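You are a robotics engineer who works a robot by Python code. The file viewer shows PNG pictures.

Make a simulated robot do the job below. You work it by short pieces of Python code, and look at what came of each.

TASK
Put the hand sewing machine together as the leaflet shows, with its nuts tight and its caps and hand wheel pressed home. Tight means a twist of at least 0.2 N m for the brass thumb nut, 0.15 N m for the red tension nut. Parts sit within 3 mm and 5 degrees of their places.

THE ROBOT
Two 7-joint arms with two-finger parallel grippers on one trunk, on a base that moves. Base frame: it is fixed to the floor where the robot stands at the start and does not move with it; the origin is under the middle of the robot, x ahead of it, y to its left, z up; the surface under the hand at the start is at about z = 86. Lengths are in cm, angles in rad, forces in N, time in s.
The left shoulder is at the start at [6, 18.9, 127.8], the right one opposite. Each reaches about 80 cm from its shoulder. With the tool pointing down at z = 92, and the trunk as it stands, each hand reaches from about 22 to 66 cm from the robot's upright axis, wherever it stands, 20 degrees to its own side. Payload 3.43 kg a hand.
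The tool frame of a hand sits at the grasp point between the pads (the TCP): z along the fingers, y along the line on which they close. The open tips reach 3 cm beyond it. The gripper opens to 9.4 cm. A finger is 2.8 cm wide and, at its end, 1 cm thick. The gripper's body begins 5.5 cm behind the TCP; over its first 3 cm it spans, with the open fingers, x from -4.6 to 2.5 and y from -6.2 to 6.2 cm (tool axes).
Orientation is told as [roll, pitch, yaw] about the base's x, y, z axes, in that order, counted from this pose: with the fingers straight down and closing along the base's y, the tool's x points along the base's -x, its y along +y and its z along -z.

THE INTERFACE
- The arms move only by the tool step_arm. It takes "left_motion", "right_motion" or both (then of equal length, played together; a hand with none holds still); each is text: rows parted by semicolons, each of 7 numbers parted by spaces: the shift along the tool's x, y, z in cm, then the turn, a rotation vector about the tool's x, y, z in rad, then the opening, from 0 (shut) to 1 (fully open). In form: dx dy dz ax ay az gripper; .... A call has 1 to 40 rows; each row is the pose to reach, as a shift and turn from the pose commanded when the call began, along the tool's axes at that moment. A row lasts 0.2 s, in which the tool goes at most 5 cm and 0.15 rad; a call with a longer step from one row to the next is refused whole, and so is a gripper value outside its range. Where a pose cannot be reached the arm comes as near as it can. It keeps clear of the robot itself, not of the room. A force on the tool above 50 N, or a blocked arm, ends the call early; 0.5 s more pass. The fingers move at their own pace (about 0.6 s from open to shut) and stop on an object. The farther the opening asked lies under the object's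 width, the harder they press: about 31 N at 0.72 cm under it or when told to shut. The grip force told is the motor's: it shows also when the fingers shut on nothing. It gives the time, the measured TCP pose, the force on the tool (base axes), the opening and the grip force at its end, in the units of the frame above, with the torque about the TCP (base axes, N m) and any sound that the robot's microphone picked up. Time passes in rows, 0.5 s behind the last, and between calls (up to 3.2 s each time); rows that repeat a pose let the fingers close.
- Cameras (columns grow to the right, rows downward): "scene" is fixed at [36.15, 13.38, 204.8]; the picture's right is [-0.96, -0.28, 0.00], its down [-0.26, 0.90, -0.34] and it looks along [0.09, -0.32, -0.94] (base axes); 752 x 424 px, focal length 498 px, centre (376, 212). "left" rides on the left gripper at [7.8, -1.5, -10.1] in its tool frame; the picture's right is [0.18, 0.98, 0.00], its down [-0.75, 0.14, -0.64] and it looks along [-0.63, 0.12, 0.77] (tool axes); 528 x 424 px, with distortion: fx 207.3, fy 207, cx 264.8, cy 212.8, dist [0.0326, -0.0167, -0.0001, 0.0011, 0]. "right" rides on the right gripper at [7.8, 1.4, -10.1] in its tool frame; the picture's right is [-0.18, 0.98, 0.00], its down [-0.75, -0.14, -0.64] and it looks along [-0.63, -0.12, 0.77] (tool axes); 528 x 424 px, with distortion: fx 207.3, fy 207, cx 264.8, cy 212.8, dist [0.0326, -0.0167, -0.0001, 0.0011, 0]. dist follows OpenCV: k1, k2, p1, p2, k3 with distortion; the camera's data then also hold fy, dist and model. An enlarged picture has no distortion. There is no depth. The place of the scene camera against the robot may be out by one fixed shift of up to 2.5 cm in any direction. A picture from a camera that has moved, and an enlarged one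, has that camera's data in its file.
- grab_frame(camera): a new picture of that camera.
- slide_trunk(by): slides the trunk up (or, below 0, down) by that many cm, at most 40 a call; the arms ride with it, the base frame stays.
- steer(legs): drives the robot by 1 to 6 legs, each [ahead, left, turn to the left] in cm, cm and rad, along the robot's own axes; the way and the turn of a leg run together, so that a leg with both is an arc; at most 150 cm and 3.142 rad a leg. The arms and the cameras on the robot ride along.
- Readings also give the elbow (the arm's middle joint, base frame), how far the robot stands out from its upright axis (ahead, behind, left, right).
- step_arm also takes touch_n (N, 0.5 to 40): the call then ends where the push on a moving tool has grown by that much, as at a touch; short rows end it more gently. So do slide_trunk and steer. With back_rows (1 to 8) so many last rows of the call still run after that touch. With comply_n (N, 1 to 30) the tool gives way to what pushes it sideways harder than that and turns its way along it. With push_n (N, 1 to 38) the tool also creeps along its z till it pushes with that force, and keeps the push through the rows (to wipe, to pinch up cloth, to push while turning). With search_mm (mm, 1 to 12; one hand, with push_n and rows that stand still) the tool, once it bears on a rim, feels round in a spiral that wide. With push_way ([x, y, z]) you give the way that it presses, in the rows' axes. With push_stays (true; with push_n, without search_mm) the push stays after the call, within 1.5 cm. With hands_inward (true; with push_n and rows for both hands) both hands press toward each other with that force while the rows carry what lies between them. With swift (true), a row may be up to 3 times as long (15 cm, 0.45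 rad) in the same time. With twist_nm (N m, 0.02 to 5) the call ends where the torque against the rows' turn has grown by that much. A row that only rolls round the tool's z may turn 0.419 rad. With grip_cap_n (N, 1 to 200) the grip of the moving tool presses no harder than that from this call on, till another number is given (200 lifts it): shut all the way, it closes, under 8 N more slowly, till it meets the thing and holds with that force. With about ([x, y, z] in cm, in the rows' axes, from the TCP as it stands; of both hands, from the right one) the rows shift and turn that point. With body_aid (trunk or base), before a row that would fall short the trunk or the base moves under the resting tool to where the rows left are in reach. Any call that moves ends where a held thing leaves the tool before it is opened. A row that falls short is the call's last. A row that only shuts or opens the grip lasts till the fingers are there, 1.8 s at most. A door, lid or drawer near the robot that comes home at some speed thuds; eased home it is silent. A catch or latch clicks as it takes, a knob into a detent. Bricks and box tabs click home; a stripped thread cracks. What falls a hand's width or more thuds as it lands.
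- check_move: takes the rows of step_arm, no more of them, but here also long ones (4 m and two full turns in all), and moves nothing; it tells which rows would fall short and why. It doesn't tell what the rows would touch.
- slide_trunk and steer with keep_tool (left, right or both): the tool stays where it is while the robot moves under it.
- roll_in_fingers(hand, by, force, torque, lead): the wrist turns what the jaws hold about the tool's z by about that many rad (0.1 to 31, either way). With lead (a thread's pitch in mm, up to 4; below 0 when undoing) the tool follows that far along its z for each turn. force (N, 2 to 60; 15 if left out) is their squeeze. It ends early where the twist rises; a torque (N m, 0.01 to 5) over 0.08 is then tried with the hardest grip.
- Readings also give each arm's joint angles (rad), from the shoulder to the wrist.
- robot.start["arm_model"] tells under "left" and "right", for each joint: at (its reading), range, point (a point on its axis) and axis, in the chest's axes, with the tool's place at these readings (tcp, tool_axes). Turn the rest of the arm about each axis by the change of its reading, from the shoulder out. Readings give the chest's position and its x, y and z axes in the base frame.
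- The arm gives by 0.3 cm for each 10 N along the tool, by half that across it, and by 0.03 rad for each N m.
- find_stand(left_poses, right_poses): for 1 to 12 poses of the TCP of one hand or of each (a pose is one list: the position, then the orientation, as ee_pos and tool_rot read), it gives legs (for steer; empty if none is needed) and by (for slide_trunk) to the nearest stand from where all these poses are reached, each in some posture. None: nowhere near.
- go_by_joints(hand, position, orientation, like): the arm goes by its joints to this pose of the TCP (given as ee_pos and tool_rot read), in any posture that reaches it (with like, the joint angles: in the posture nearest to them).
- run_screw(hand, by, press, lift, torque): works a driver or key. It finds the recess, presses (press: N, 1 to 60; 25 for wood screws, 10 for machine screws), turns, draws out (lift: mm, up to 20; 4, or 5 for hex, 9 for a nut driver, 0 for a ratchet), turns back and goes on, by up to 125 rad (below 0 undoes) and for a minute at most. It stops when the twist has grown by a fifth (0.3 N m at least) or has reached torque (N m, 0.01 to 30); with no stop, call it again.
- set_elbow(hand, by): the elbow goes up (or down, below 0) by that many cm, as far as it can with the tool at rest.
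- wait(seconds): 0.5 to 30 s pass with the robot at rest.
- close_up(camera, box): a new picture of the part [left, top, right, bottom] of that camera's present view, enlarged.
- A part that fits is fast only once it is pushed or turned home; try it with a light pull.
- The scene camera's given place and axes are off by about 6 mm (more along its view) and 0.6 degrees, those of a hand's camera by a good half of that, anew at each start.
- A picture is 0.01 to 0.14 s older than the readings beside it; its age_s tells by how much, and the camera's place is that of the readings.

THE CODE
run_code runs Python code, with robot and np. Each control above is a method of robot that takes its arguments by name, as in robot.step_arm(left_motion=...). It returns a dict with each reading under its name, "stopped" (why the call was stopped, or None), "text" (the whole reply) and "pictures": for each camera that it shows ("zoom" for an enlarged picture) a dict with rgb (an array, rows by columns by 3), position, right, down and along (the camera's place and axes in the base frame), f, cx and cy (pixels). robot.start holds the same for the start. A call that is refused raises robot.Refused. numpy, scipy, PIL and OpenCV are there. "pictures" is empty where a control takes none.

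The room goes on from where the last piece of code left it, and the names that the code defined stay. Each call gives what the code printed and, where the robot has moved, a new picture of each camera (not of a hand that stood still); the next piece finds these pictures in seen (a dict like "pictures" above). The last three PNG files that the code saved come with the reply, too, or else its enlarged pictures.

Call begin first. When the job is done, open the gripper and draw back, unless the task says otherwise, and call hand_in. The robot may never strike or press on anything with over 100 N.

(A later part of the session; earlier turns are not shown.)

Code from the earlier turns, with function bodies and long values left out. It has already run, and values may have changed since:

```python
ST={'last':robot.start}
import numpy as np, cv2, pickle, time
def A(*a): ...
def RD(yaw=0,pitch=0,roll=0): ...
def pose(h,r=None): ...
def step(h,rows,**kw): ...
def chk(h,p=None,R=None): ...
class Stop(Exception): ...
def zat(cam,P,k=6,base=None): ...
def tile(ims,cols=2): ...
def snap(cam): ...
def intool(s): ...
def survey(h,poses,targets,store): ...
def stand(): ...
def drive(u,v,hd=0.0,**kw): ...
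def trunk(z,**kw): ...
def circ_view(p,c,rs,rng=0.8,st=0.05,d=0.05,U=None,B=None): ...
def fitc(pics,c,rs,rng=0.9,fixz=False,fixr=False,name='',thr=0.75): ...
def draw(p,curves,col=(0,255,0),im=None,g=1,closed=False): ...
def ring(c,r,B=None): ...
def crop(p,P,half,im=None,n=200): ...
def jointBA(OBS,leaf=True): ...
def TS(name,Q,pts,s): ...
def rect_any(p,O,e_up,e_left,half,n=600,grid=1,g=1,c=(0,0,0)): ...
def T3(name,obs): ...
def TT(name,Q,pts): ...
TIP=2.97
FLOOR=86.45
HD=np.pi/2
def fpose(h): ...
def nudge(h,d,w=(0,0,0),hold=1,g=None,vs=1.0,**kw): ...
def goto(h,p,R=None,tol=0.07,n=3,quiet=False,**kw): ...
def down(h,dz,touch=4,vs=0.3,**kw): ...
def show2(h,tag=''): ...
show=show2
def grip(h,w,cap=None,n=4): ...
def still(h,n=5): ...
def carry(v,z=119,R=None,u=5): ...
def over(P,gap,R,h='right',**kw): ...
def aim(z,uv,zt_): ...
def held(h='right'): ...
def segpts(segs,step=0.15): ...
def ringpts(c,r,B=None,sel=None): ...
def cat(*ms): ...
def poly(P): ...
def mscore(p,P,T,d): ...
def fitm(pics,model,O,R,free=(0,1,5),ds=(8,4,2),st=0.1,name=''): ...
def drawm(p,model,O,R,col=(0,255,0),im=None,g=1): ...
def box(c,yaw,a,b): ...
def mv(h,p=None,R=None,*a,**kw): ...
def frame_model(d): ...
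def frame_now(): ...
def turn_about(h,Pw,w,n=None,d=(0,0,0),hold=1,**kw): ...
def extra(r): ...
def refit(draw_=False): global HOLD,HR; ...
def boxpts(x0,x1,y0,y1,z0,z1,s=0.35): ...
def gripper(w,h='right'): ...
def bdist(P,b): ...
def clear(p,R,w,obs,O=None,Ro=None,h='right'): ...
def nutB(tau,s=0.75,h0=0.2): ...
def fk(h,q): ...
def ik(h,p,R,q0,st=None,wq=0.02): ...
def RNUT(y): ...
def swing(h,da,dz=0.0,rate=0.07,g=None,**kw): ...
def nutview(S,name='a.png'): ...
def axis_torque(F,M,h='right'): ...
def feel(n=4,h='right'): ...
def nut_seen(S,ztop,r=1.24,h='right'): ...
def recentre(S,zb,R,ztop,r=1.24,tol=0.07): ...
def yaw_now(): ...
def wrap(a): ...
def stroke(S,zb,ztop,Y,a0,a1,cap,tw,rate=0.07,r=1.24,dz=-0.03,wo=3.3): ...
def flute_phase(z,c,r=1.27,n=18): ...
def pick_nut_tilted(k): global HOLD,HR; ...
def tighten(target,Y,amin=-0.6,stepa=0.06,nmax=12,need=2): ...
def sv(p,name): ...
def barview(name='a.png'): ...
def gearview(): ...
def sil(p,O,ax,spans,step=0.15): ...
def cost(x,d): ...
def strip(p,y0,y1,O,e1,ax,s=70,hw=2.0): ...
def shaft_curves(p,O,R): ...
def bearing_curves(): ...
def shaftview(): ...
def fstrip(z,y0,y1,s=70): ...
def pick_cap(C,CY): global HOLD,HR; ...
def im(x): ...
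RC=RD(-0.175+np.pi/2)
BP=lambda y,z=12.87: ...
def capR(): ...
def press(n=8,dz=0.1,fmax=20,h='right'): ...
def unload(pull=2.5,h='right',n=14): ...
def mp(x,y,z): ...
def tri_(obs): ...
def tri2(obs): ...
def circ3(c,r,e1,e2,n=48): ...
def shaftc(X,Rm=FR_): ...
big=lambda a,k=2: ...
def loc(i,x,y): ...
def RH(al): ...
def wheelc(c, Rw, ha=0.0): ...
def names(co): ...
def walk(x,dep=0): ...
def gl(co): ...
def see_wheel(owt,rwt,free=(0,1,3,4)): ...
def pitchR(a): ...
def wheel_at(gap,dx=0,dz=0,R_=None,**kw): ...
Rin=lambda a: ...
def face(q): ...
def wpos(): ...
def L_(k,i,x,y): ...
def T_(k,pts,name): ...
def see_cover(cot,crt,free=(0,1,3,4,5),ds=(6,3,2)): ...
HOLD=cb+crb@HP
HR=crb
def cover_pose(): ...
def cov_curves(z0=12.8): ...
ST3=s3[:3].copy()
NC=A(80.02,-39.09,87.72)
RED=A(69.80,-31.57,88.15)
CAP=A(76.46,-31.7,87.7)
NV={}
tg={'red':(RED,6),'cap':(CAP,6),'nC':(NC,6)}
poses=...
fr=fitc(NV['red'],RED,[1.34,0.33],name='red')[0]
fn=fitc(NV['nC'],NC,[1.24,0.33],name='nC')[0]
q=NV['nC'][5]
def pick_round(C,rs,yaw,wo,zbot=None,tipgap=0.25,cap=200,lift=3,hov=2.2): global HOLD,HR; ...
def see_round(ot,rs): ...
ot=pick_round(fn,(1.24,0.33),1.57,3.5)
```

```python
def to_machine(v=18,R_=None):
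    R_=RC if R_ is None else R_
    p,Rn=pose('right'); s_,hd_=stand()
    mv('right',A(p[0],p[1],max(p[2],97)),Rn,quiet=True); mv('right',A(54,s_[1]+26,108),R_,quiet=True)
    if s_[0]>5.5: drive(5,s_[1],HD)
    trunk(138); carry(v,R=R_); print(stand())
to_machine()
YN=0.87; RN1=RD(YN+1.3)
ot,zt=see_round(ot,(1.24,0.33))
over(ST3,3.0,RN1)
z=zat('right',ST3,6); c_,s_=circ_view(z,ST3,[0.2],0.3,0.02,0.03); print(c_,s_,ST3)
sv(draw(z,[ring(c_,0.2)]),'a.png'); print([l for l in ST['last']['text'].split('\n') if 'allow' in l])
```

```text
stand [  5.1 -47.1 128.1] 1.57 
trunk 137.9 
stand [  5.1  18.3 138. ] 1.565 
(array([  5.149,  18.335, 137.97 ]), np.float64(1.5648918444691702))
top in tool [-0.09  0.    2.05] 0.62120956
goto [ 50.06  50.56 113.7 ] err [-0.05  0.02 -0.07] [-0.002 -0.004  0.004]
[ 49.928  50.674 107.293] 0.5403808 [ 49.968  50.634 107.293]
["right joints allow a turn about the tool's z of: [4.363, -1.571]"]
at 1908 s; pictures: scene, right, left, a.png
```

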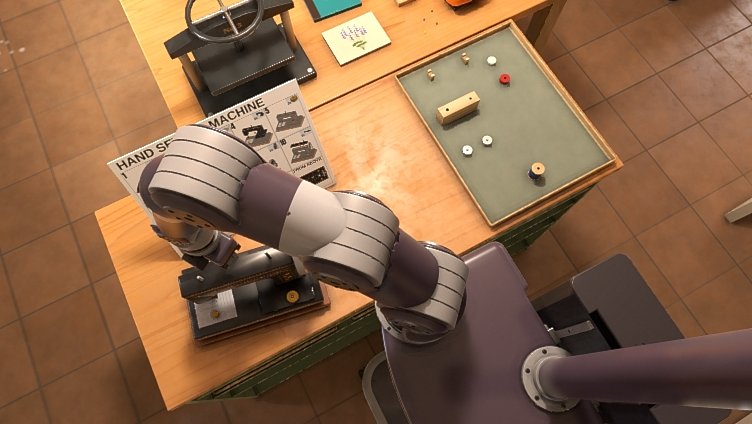

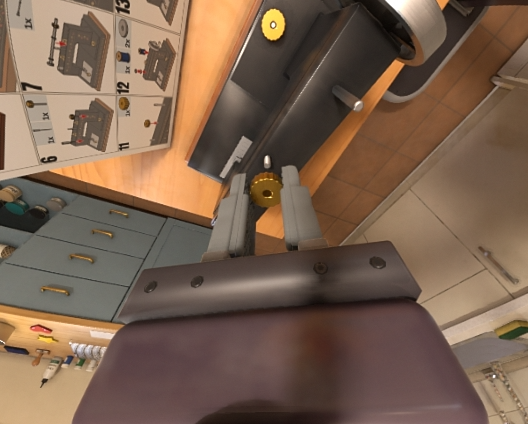

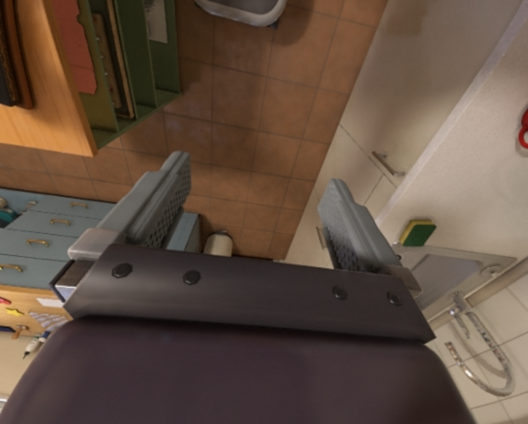

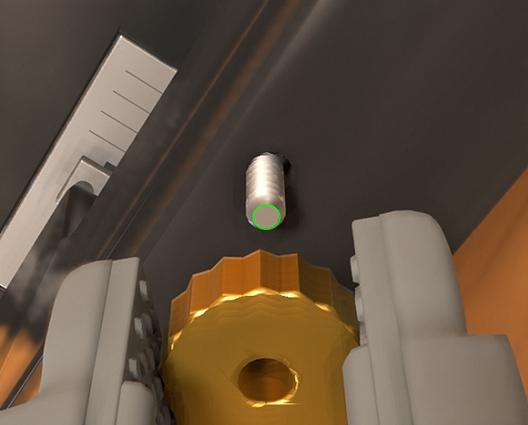

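```python
S3=(c_+ST3)/2; HOLD=ot+A(0,0,1.29); CT=105.94
over(S3,0.4,RN1,tol=0.05,vs=0.4); held()
st=down('right',1.7,touch=4,vs=0.06); P_=held(); print('above cover %.2f'%(P_[2]-CT), 'on stud %.2f'%(S3[2]-P_[2])); feel()
z=zat('right',P_+A(0,0,1.3),6); sv(z,'a.png')
```

```text
goto [ 50.02  50.49 110.98] err [-0.02  0.09  0.05] [-0.007 -0.001  0.002]
held point [ 49.97  50.59 107.64]
   > stopped in row 24 (right hand): touch
 R [ 50.08  50.57 109.75] ypr [ 2.168 -0.006 -0.003] w 2.42 gf 30.9 F [-0.1  1.6  0.2] M [0.03 0.01 0.01] STOPPED
held point [ 49.99  50.65 106.39]
above cover 0.45 on stud 0.90
   F [0.4 1.1 0.4] Tz 0.021
at 1918 s; pictures: scene, right, a.png
```

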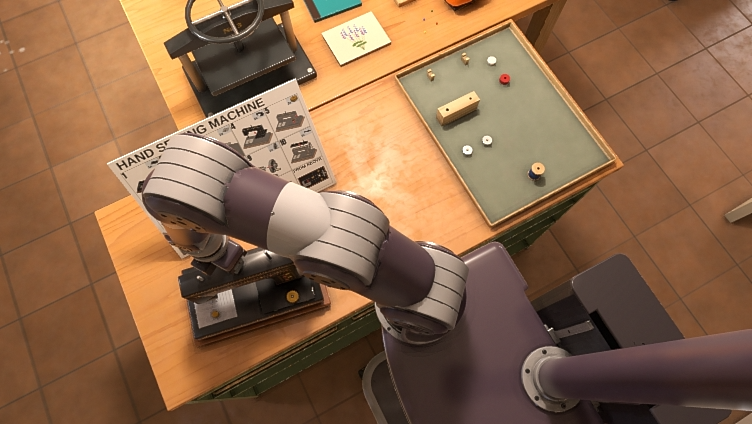

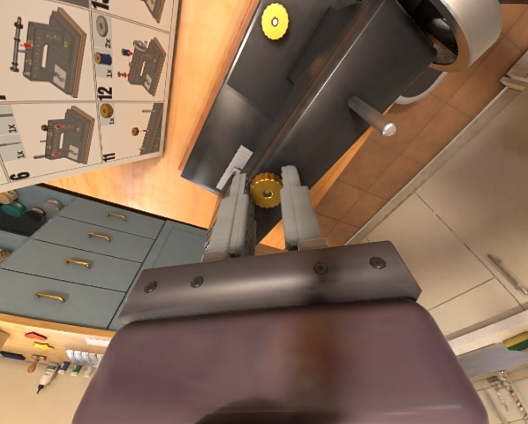

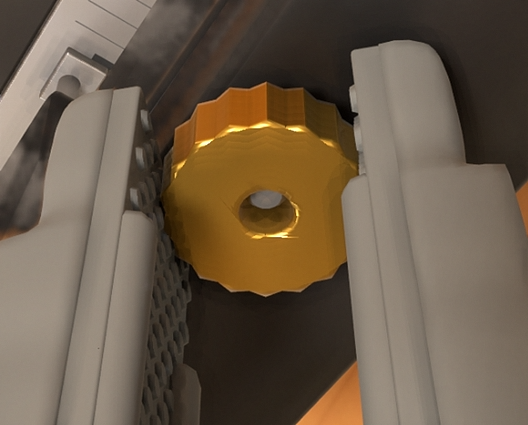

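```python
y0=yaw_now()
rr=swing('right',-2.6,dz=-0.05,rate=0.07,twist_nm=0.2); tot=abs(wrap(yaw_now()-y0)); feel(); held(); print('turned',tot,rr['stopped'])
S3=A(49.97,50.64,107.29); Z0=106.39; HOLD=A(-0.03,0,3.22); shots=[]
def run_nut(S,Z0,hn,n,r=1.24,wo=3.3,tw=0.2,cap=20):
    global tot
    for i in range(n):
        zb=Z0-0.1*tot/(2*np.pi)
        st,z,t=stroke(S,zb,zb+hn,YN,1.35,-1.35,cap,tw,rate=0.07,r=r,dz=-0.04,wo=wo); tot+=abs(t); shots.append(z)
        print('   total turns %.2f'%(tot/2/np.pi))
        if st: return True
    return False
if not rr['stopped']: run_nut(S3,Z0,1.29,3)
sv(tile([q.rgb for q in shots],3),'a.png')
```

```text
F [-2.  -1.3 -0.7] Tz 0.032
held point [ 50.06  50.58 106.35]
turned 2.5940000000000003 None
nut [49.97 50.69] s 0.60 w 2.42 turned -2.70 F [ 2.8 -0.7  0.6] Tz 0.04 
   total turns 0.84
nut [49.92 50.74] s 0.60 w 2.51 turned -2.70 F [ 2.1 -3.3  2.2] Tz -0.01 
   total turns 1.27
nut [49.92 50.59] s 0.59 w 2.48 turned -2.70 F [ 4.4 -3.5  0.2] Tz -0.02 
   total turns 1.70
at 1975 s; pictures: scene, right, a.png
```

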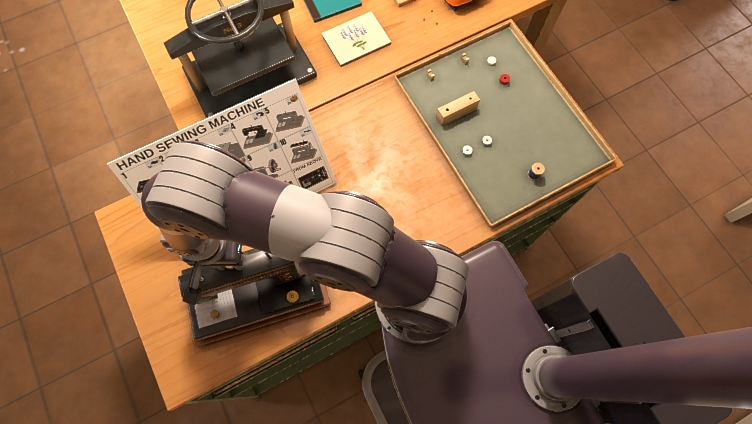

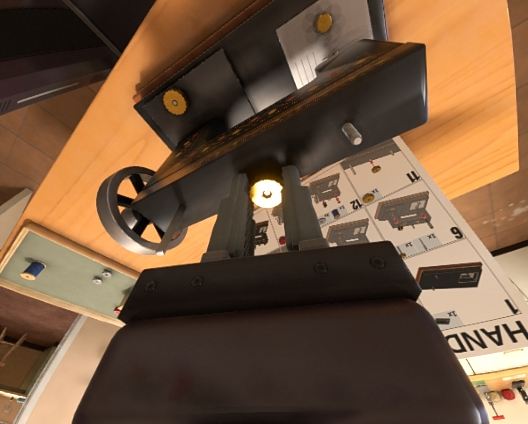

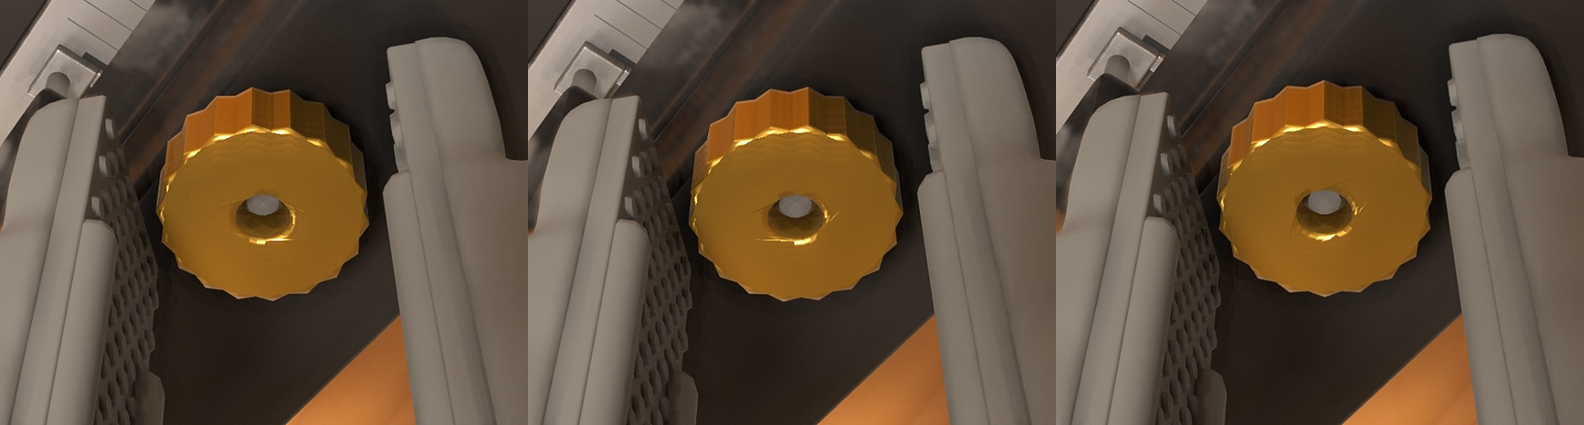

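```python
done=run_nut(S3,Z0,1.29,8); print(done, tot/2/np.pi, wrap(yaw_now()-YN))
sv(tile([q.rgb for q in shots[-6:]],3),'a.png')
```

```text
nut [49.97 50.62] s 0.64 w 2.42 turned -2.70 F [-0.7  1.4  0.9] Tz -0.00 
   total turns 2.13
nut [50.   50.62] s 0.64 w 2.47 turned -2.71 F [-0.5  2.5  2.3] Tz -0.01 
   total turns 2.56
nut [49.94 50.69] s 0.61 w 2.51 turned -2.70 F [ 2.  -0.8 -0.5] Tz -0.01 
   total turns 2.99
nut [49.9  50.59] s 0.62 w 2.51 turned -2.70 F [-1.6 -0.7  1.4] Tz -0.02 
   total turns 3.42
nut [49.97 50.62] s 0.65 w 2.48 turned -2.70 F [-2.2 -2.2 -0.2] Tz 0.05 
   total turns 3.85
   > stopped in row 36 (right hand): the torque grew by the amount asked; the commanded pose is now the measured one
nut [49.92 50.74] s 0.63 w 2.48 turned -2.39 F [-1.  -1.9  1.2] Tz -0.04 STOP
   total turns 4.23
True 4.231770781870405 -1.0309999999999997
at 2075 s; pictures: scene, right, a.png
```

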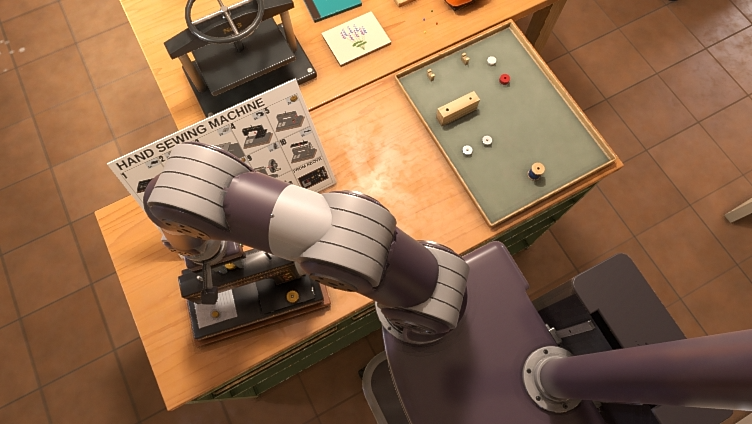

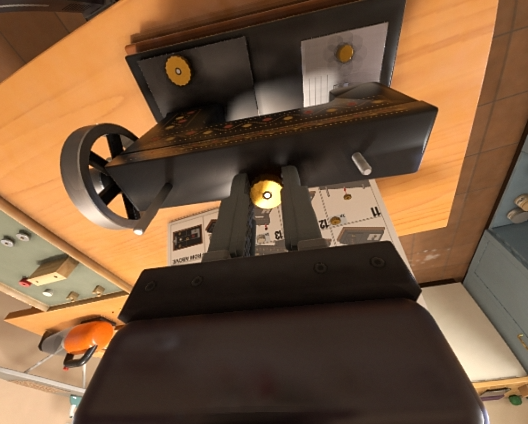

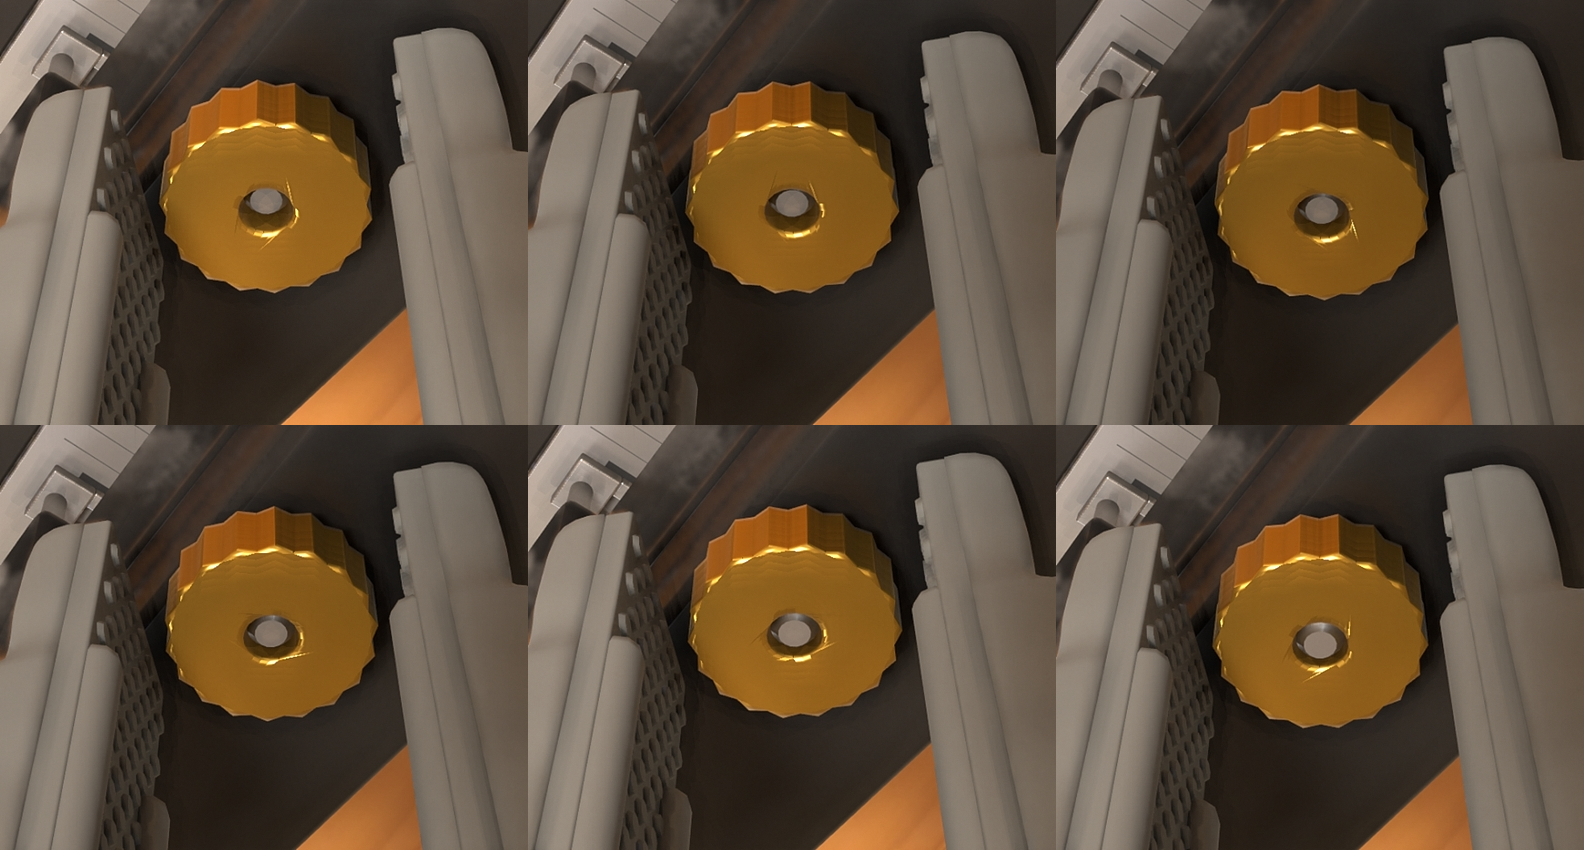

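```python
def regrip(S,zb,ztop,a0,r=1.24,wo=3.3):
    step('right',[[0,0,0,0,0,0,wo/9.4]]*2)
    if swing('right',wrap(YN+a0-yaw_now()),rate=0.12)['stopped']: raise Stop('back swing')
    c_,s_,z=recentre(S,zb,pose('right')[1],ztop,r)
    step('right',[[0,0,0,0,0,0,0]]*3,grip_cap_n=200); show('right'); feel(); return z
zA=regrip(S3,CT,CT+1.29,0.9)
ok=tighten(0.30,YN,amin=-0.6,stepa=0.06,nmax=22,need=2); print(ok)
zB=zat('right',A(S3[0],S3[1],CT+1.29),6); sv(tile([zA.rgb,zB.rgb]),'a.png')
```

```text
R [ 49.99  50.55 109.26] ypr [ 1.771 -0.01  -0.017] w 2.4 gf 31.1 F [ 0.5  1.4 -0.5] M [ 0.03  0.01 -0.01] 
   F [ 0.8  0.2 -0.2] Tz 0.030
   turned -0.047 Tz 0.182 F [ 2.2 -0.2  1.3] w 2.39
   turned -0.110 Tz 0.189 F [0.1 1.2 2.2] w 2.39
   turned -0.169 Tz 0.210 F [-0.1  0.6  1.9] w 2.39
   turned -0.232 Tz 0.212 F [ 2.3 -0.4  2.1] w 2.39
   turned -0.287 Tz 0.212 F [ 1.9 -0.6 -0.1] w 2.39
   turned -0.353 Tz 0.192 F [ 3.3 -0.3 -0.2] w 2.4
   turned -0.414 Tz 0.192 F [ 3.8 -0.5 -0.4] w 2.37
   turned -0.471 Tz 0.203 F [ 3.8 -0.7  0.5] w 2.43
   turned -0.533 Tz 0.222 F [ 3.5 -0.7  0.1] w 2.43
   turned -0.589 Tz 0.242 F [ 3.3 -0.4  2. ] w 2.43
   turned -0.652 Tz 0.312 F [ 2.4 -1.8  1.8] w 2.43
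   turned -0.706 Tz 0.292 F [ 3.3 -1.4  1.5] w 2.43
   turned -0.769 Tz 0.292 F [ 1.8 -1.5  1.6] w 2.43
   turned -0.825 Tz 0.311 F [ 2.  -0.5  1.7] w 2.43
True
at 2099 s; pictures: scene, right, a.png
```

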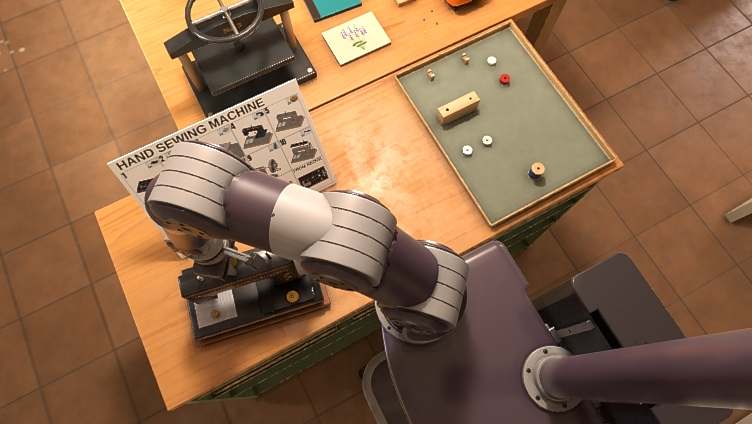

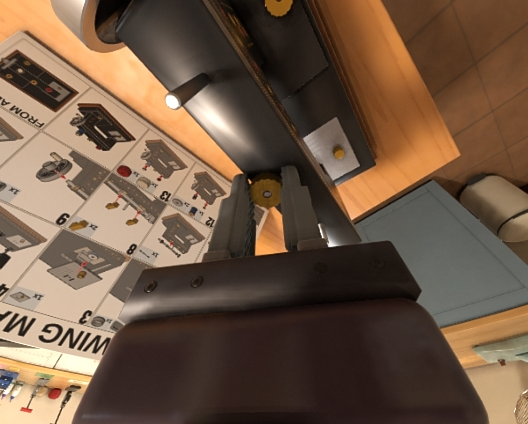

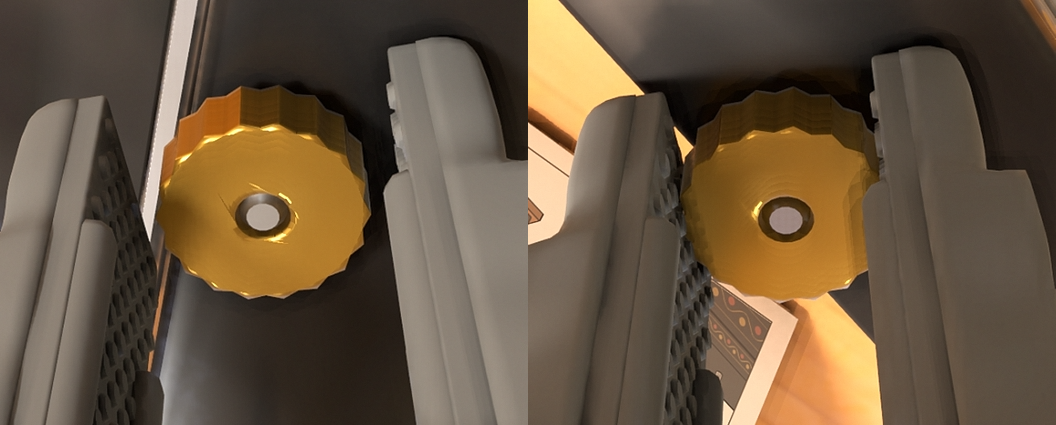

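```python
ok=tighten(0.335,YN,amin=-0.6,stepa=0.06,nmax=7,need=2); print(ok); feel()
zB=zat('right',A(S3[0],S3[1],CT+1.29),6)
grip('right',3.5); feel(); nudge('right',[0,0,5],vs=0.6)
zC=zat('right',A(S3[0],S3[1],CT+1.29),6); sv(tile([zB.rgb,zC.rgb]),'a.png'); print([l for l in ST['last']['text'].split('\n') if 'stops' in l])
```

```text
turned -0.066 Tz 0.311 F [ 2.1 -1.1  1.1] w 2.43
   turned -0.125 Tz 0.273 F [ 2.  -2.9  1.4] w 2.43
   turned -0.178 Tz 0.291 F [ 1.5 -1.6 -0.3] w 2.43
   turned -0.245 Tz 0.322 F [ 3.3 -2.1  0.8] w 2.42
   turned -0.302 Tz 0.242 F [ 5.  -2.8  0.8] w 2.42
   turned -0.356 Tz 0.352 F [ 4.4 -3.1 -0.2] w 2.42
   turned -0.425 Tz 0.301 F [ 3.1 -1.2  1.1] w 2.43
False
   F [ 3.9 -2.1 -0.3] Tz 0.112
grip R [ 49.82  50.81 109.21] ypr [ 0.515 -0.016 -0.015] w 3.5 gf 0.0 F [-0.   0.8 -0.5] M [0.04 0.04 0.01] 
   F [-0.6 -0.4 -0.2] Tz -0.040
['stops so far: 1, the hardest at 65 N']
at 2112 s; pictures: scene, right, a.png
```

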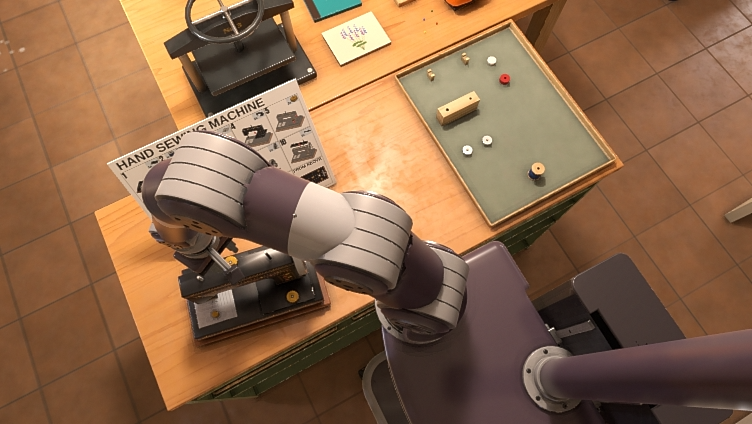

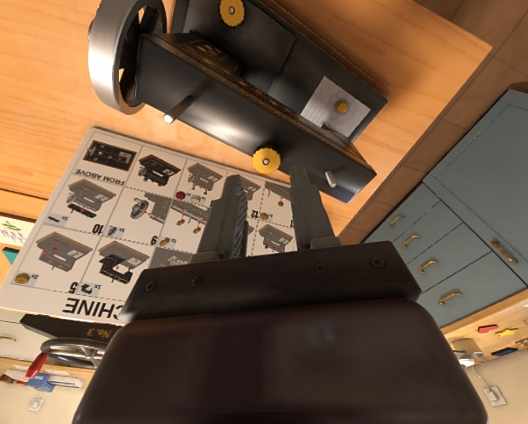

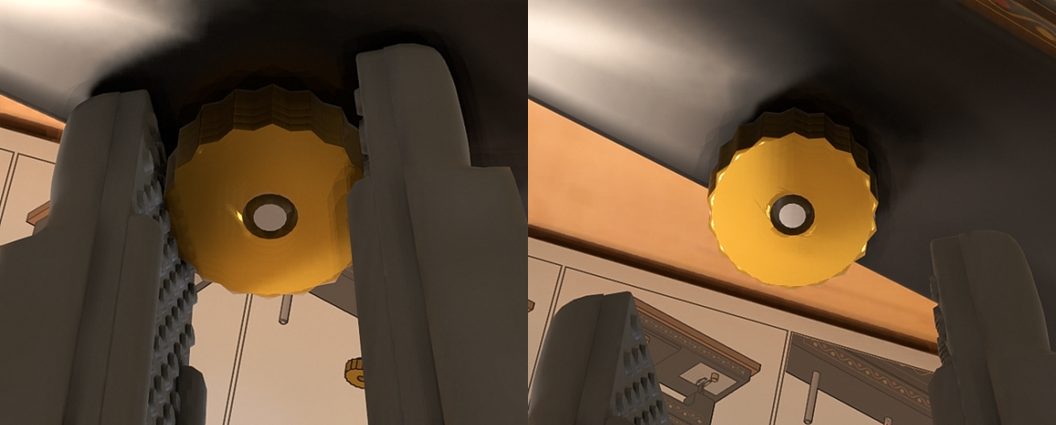

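```python
mv('right',A(50,45,120),RD(0.0)); mv('right',A(58,40,112),RD(0.0,-0.0),hold=2)
b=snap('right'); sv(b,'a.png')
```

```text
R [ 49.9   45.05 120.06] ypr [-0.005 -0.002 -0.005] w 3.5 gf 0.2 F [-0.3 -0.9 -0.4] M [ 0.02  0.02 -0.01] 
 R [ 57.95  40.   112.  ] ypr [-0.003  0.     0.001] w 3.5 gf 0.1 F [0.3 0.9 0. ] M [ 0.02 -0.01 -0.04]
at 2115 s; pictures: scene, right, a.png
```

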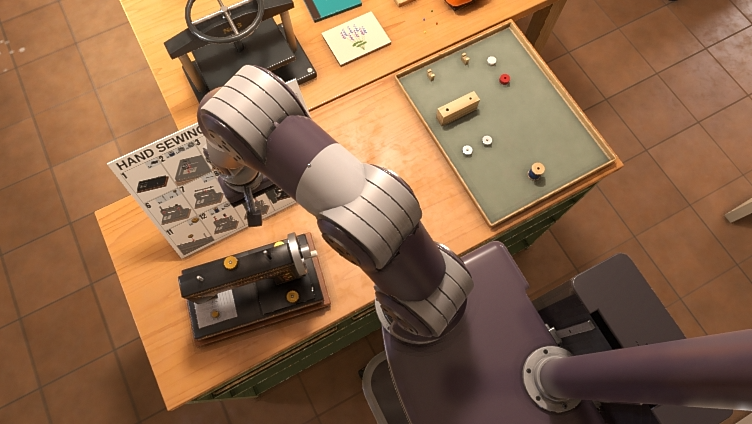

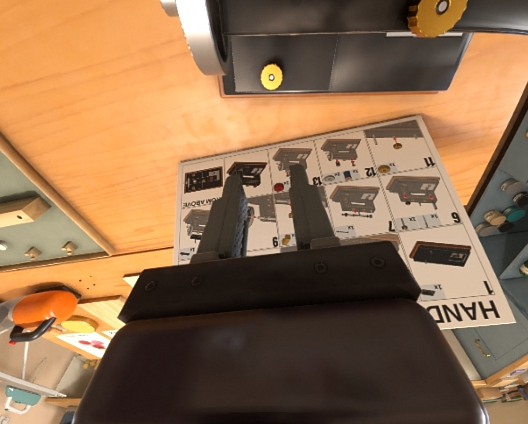

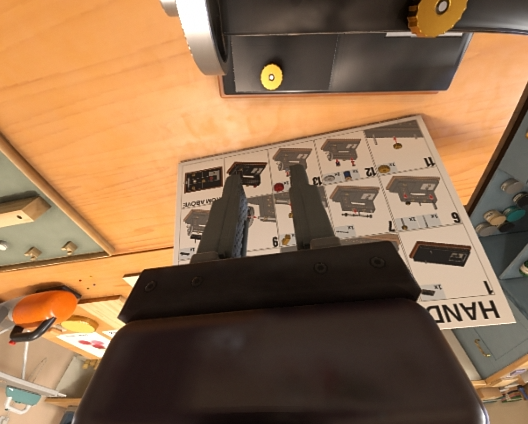

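```python
def cu(box_,cam='right'):
    r=robot.close_up(camera=cam,box=list(box_)); return r['pictures']['zoom']['rgb']
a=cu([305,125,393,195]); b_=cu([245,130,333,200])
sv(big(np.ascontiguousarray(a[::-1,::-1])),'a.png'); sv(big(np.ascontiguousarray(b_[::-1,::-1])),'b.png')
```

```text
at 2115 s; pictures: a.png, b.png
```

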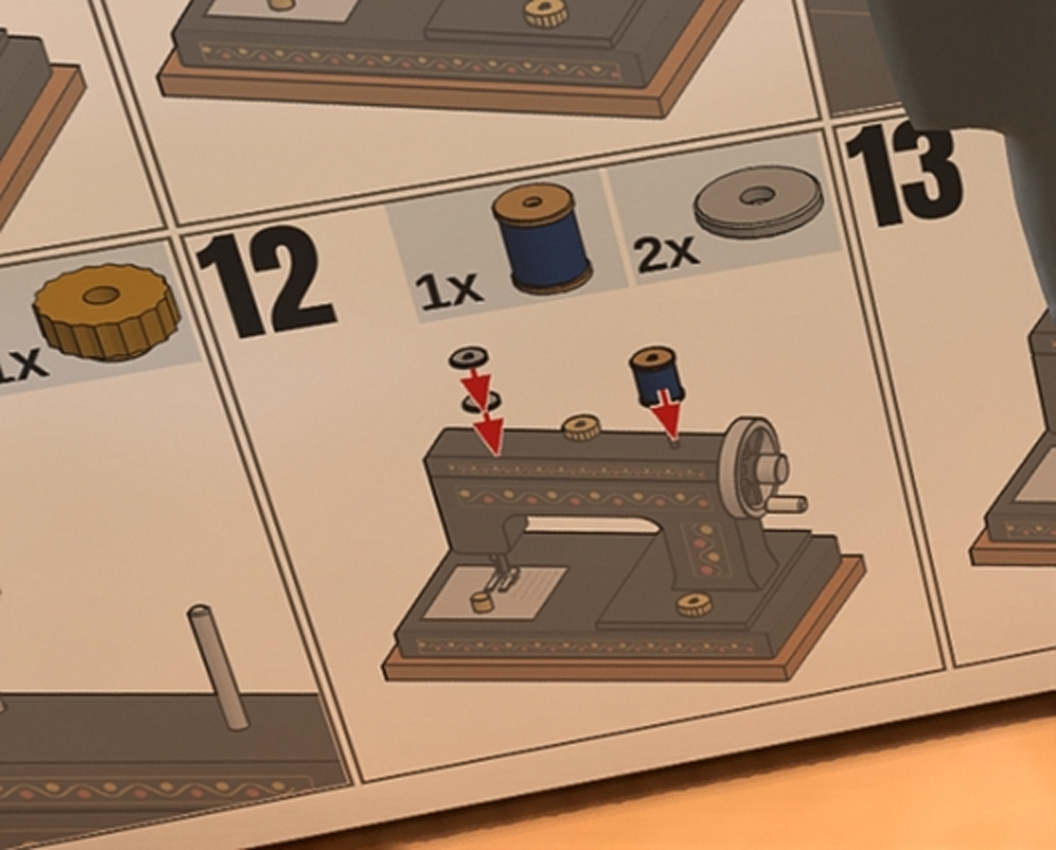

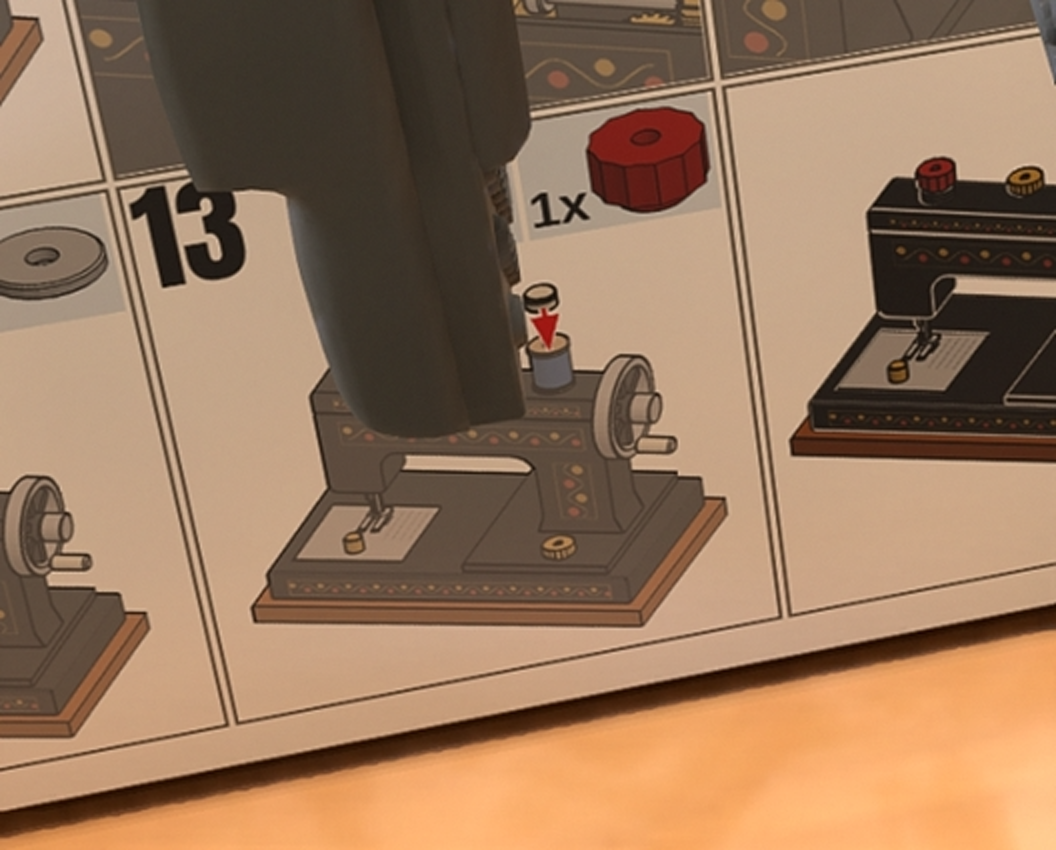

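```python
mv('right',A(52,42,120),RD(0.7)); carry(-46,R=RD(0.7)); trunk(130); grip('right',9.0)
SPO=A(42.71,-23.41,90.49); D1=A(56.24,-11.69,87.55); D2=A(56.31,-17.68,87.55); DV={}
tg={'sp':(SPO-A(0,0,1),5),'d1':(D1,6),'d2':(D2,6)}
poses=[(A(56,-14,97),RD(0.0)),(A(57,-12,97),RD(1.57)),(A(50,-14.5,96),RD(0.0)),(A(55,-20,97),RD(1.57)),(A(44,-22,99),RD(1.57)),(A(44,-23,99),RD(0.6)),(A(42,-23,99),RD(-0.6))]
for p_,R_ in poses: print(chk('right',p_,R_)[:60])
survey('right',poses,tg,DV); print({k:len(v) for k,v in DV.items()})
sv(tile([q.rgb for q in DV['sp']],3),'a.png'); sv(tile([q.rgb for q in DV['d1']],3),'b.png'); sv(tile([q.rgb for q in DV['d2']],3),'c.png')
```

```text
R [ 52.15  41.86 119.95] ypr [0.701 0.001 0.005] w 3.5 gf 0.0 F [ 0.1 -0.9  0.2] M [-0.01  0.03  0.  ] 
stand [  4.9 -46.8 138.4] 1.563 
trunk 130.0 
grip R [ 53.85 -20.35 110.65] ypr [ 0.698 -0.002 -0.001] w 8.96 gf 0.1 F [0.3 0.  0.2] M [0.04 0.02 0.  ] 
every row is in reach
every row is in reach
every row is in reach
every row is in reach
every row is in reach
every row is in reach
every row is in reach
{'d1': 7, 'd2': 7, 'base': 7, 'sp': 5}
at 2143 s; pictures: scene, right, left, a.png, b.png, c.png
```

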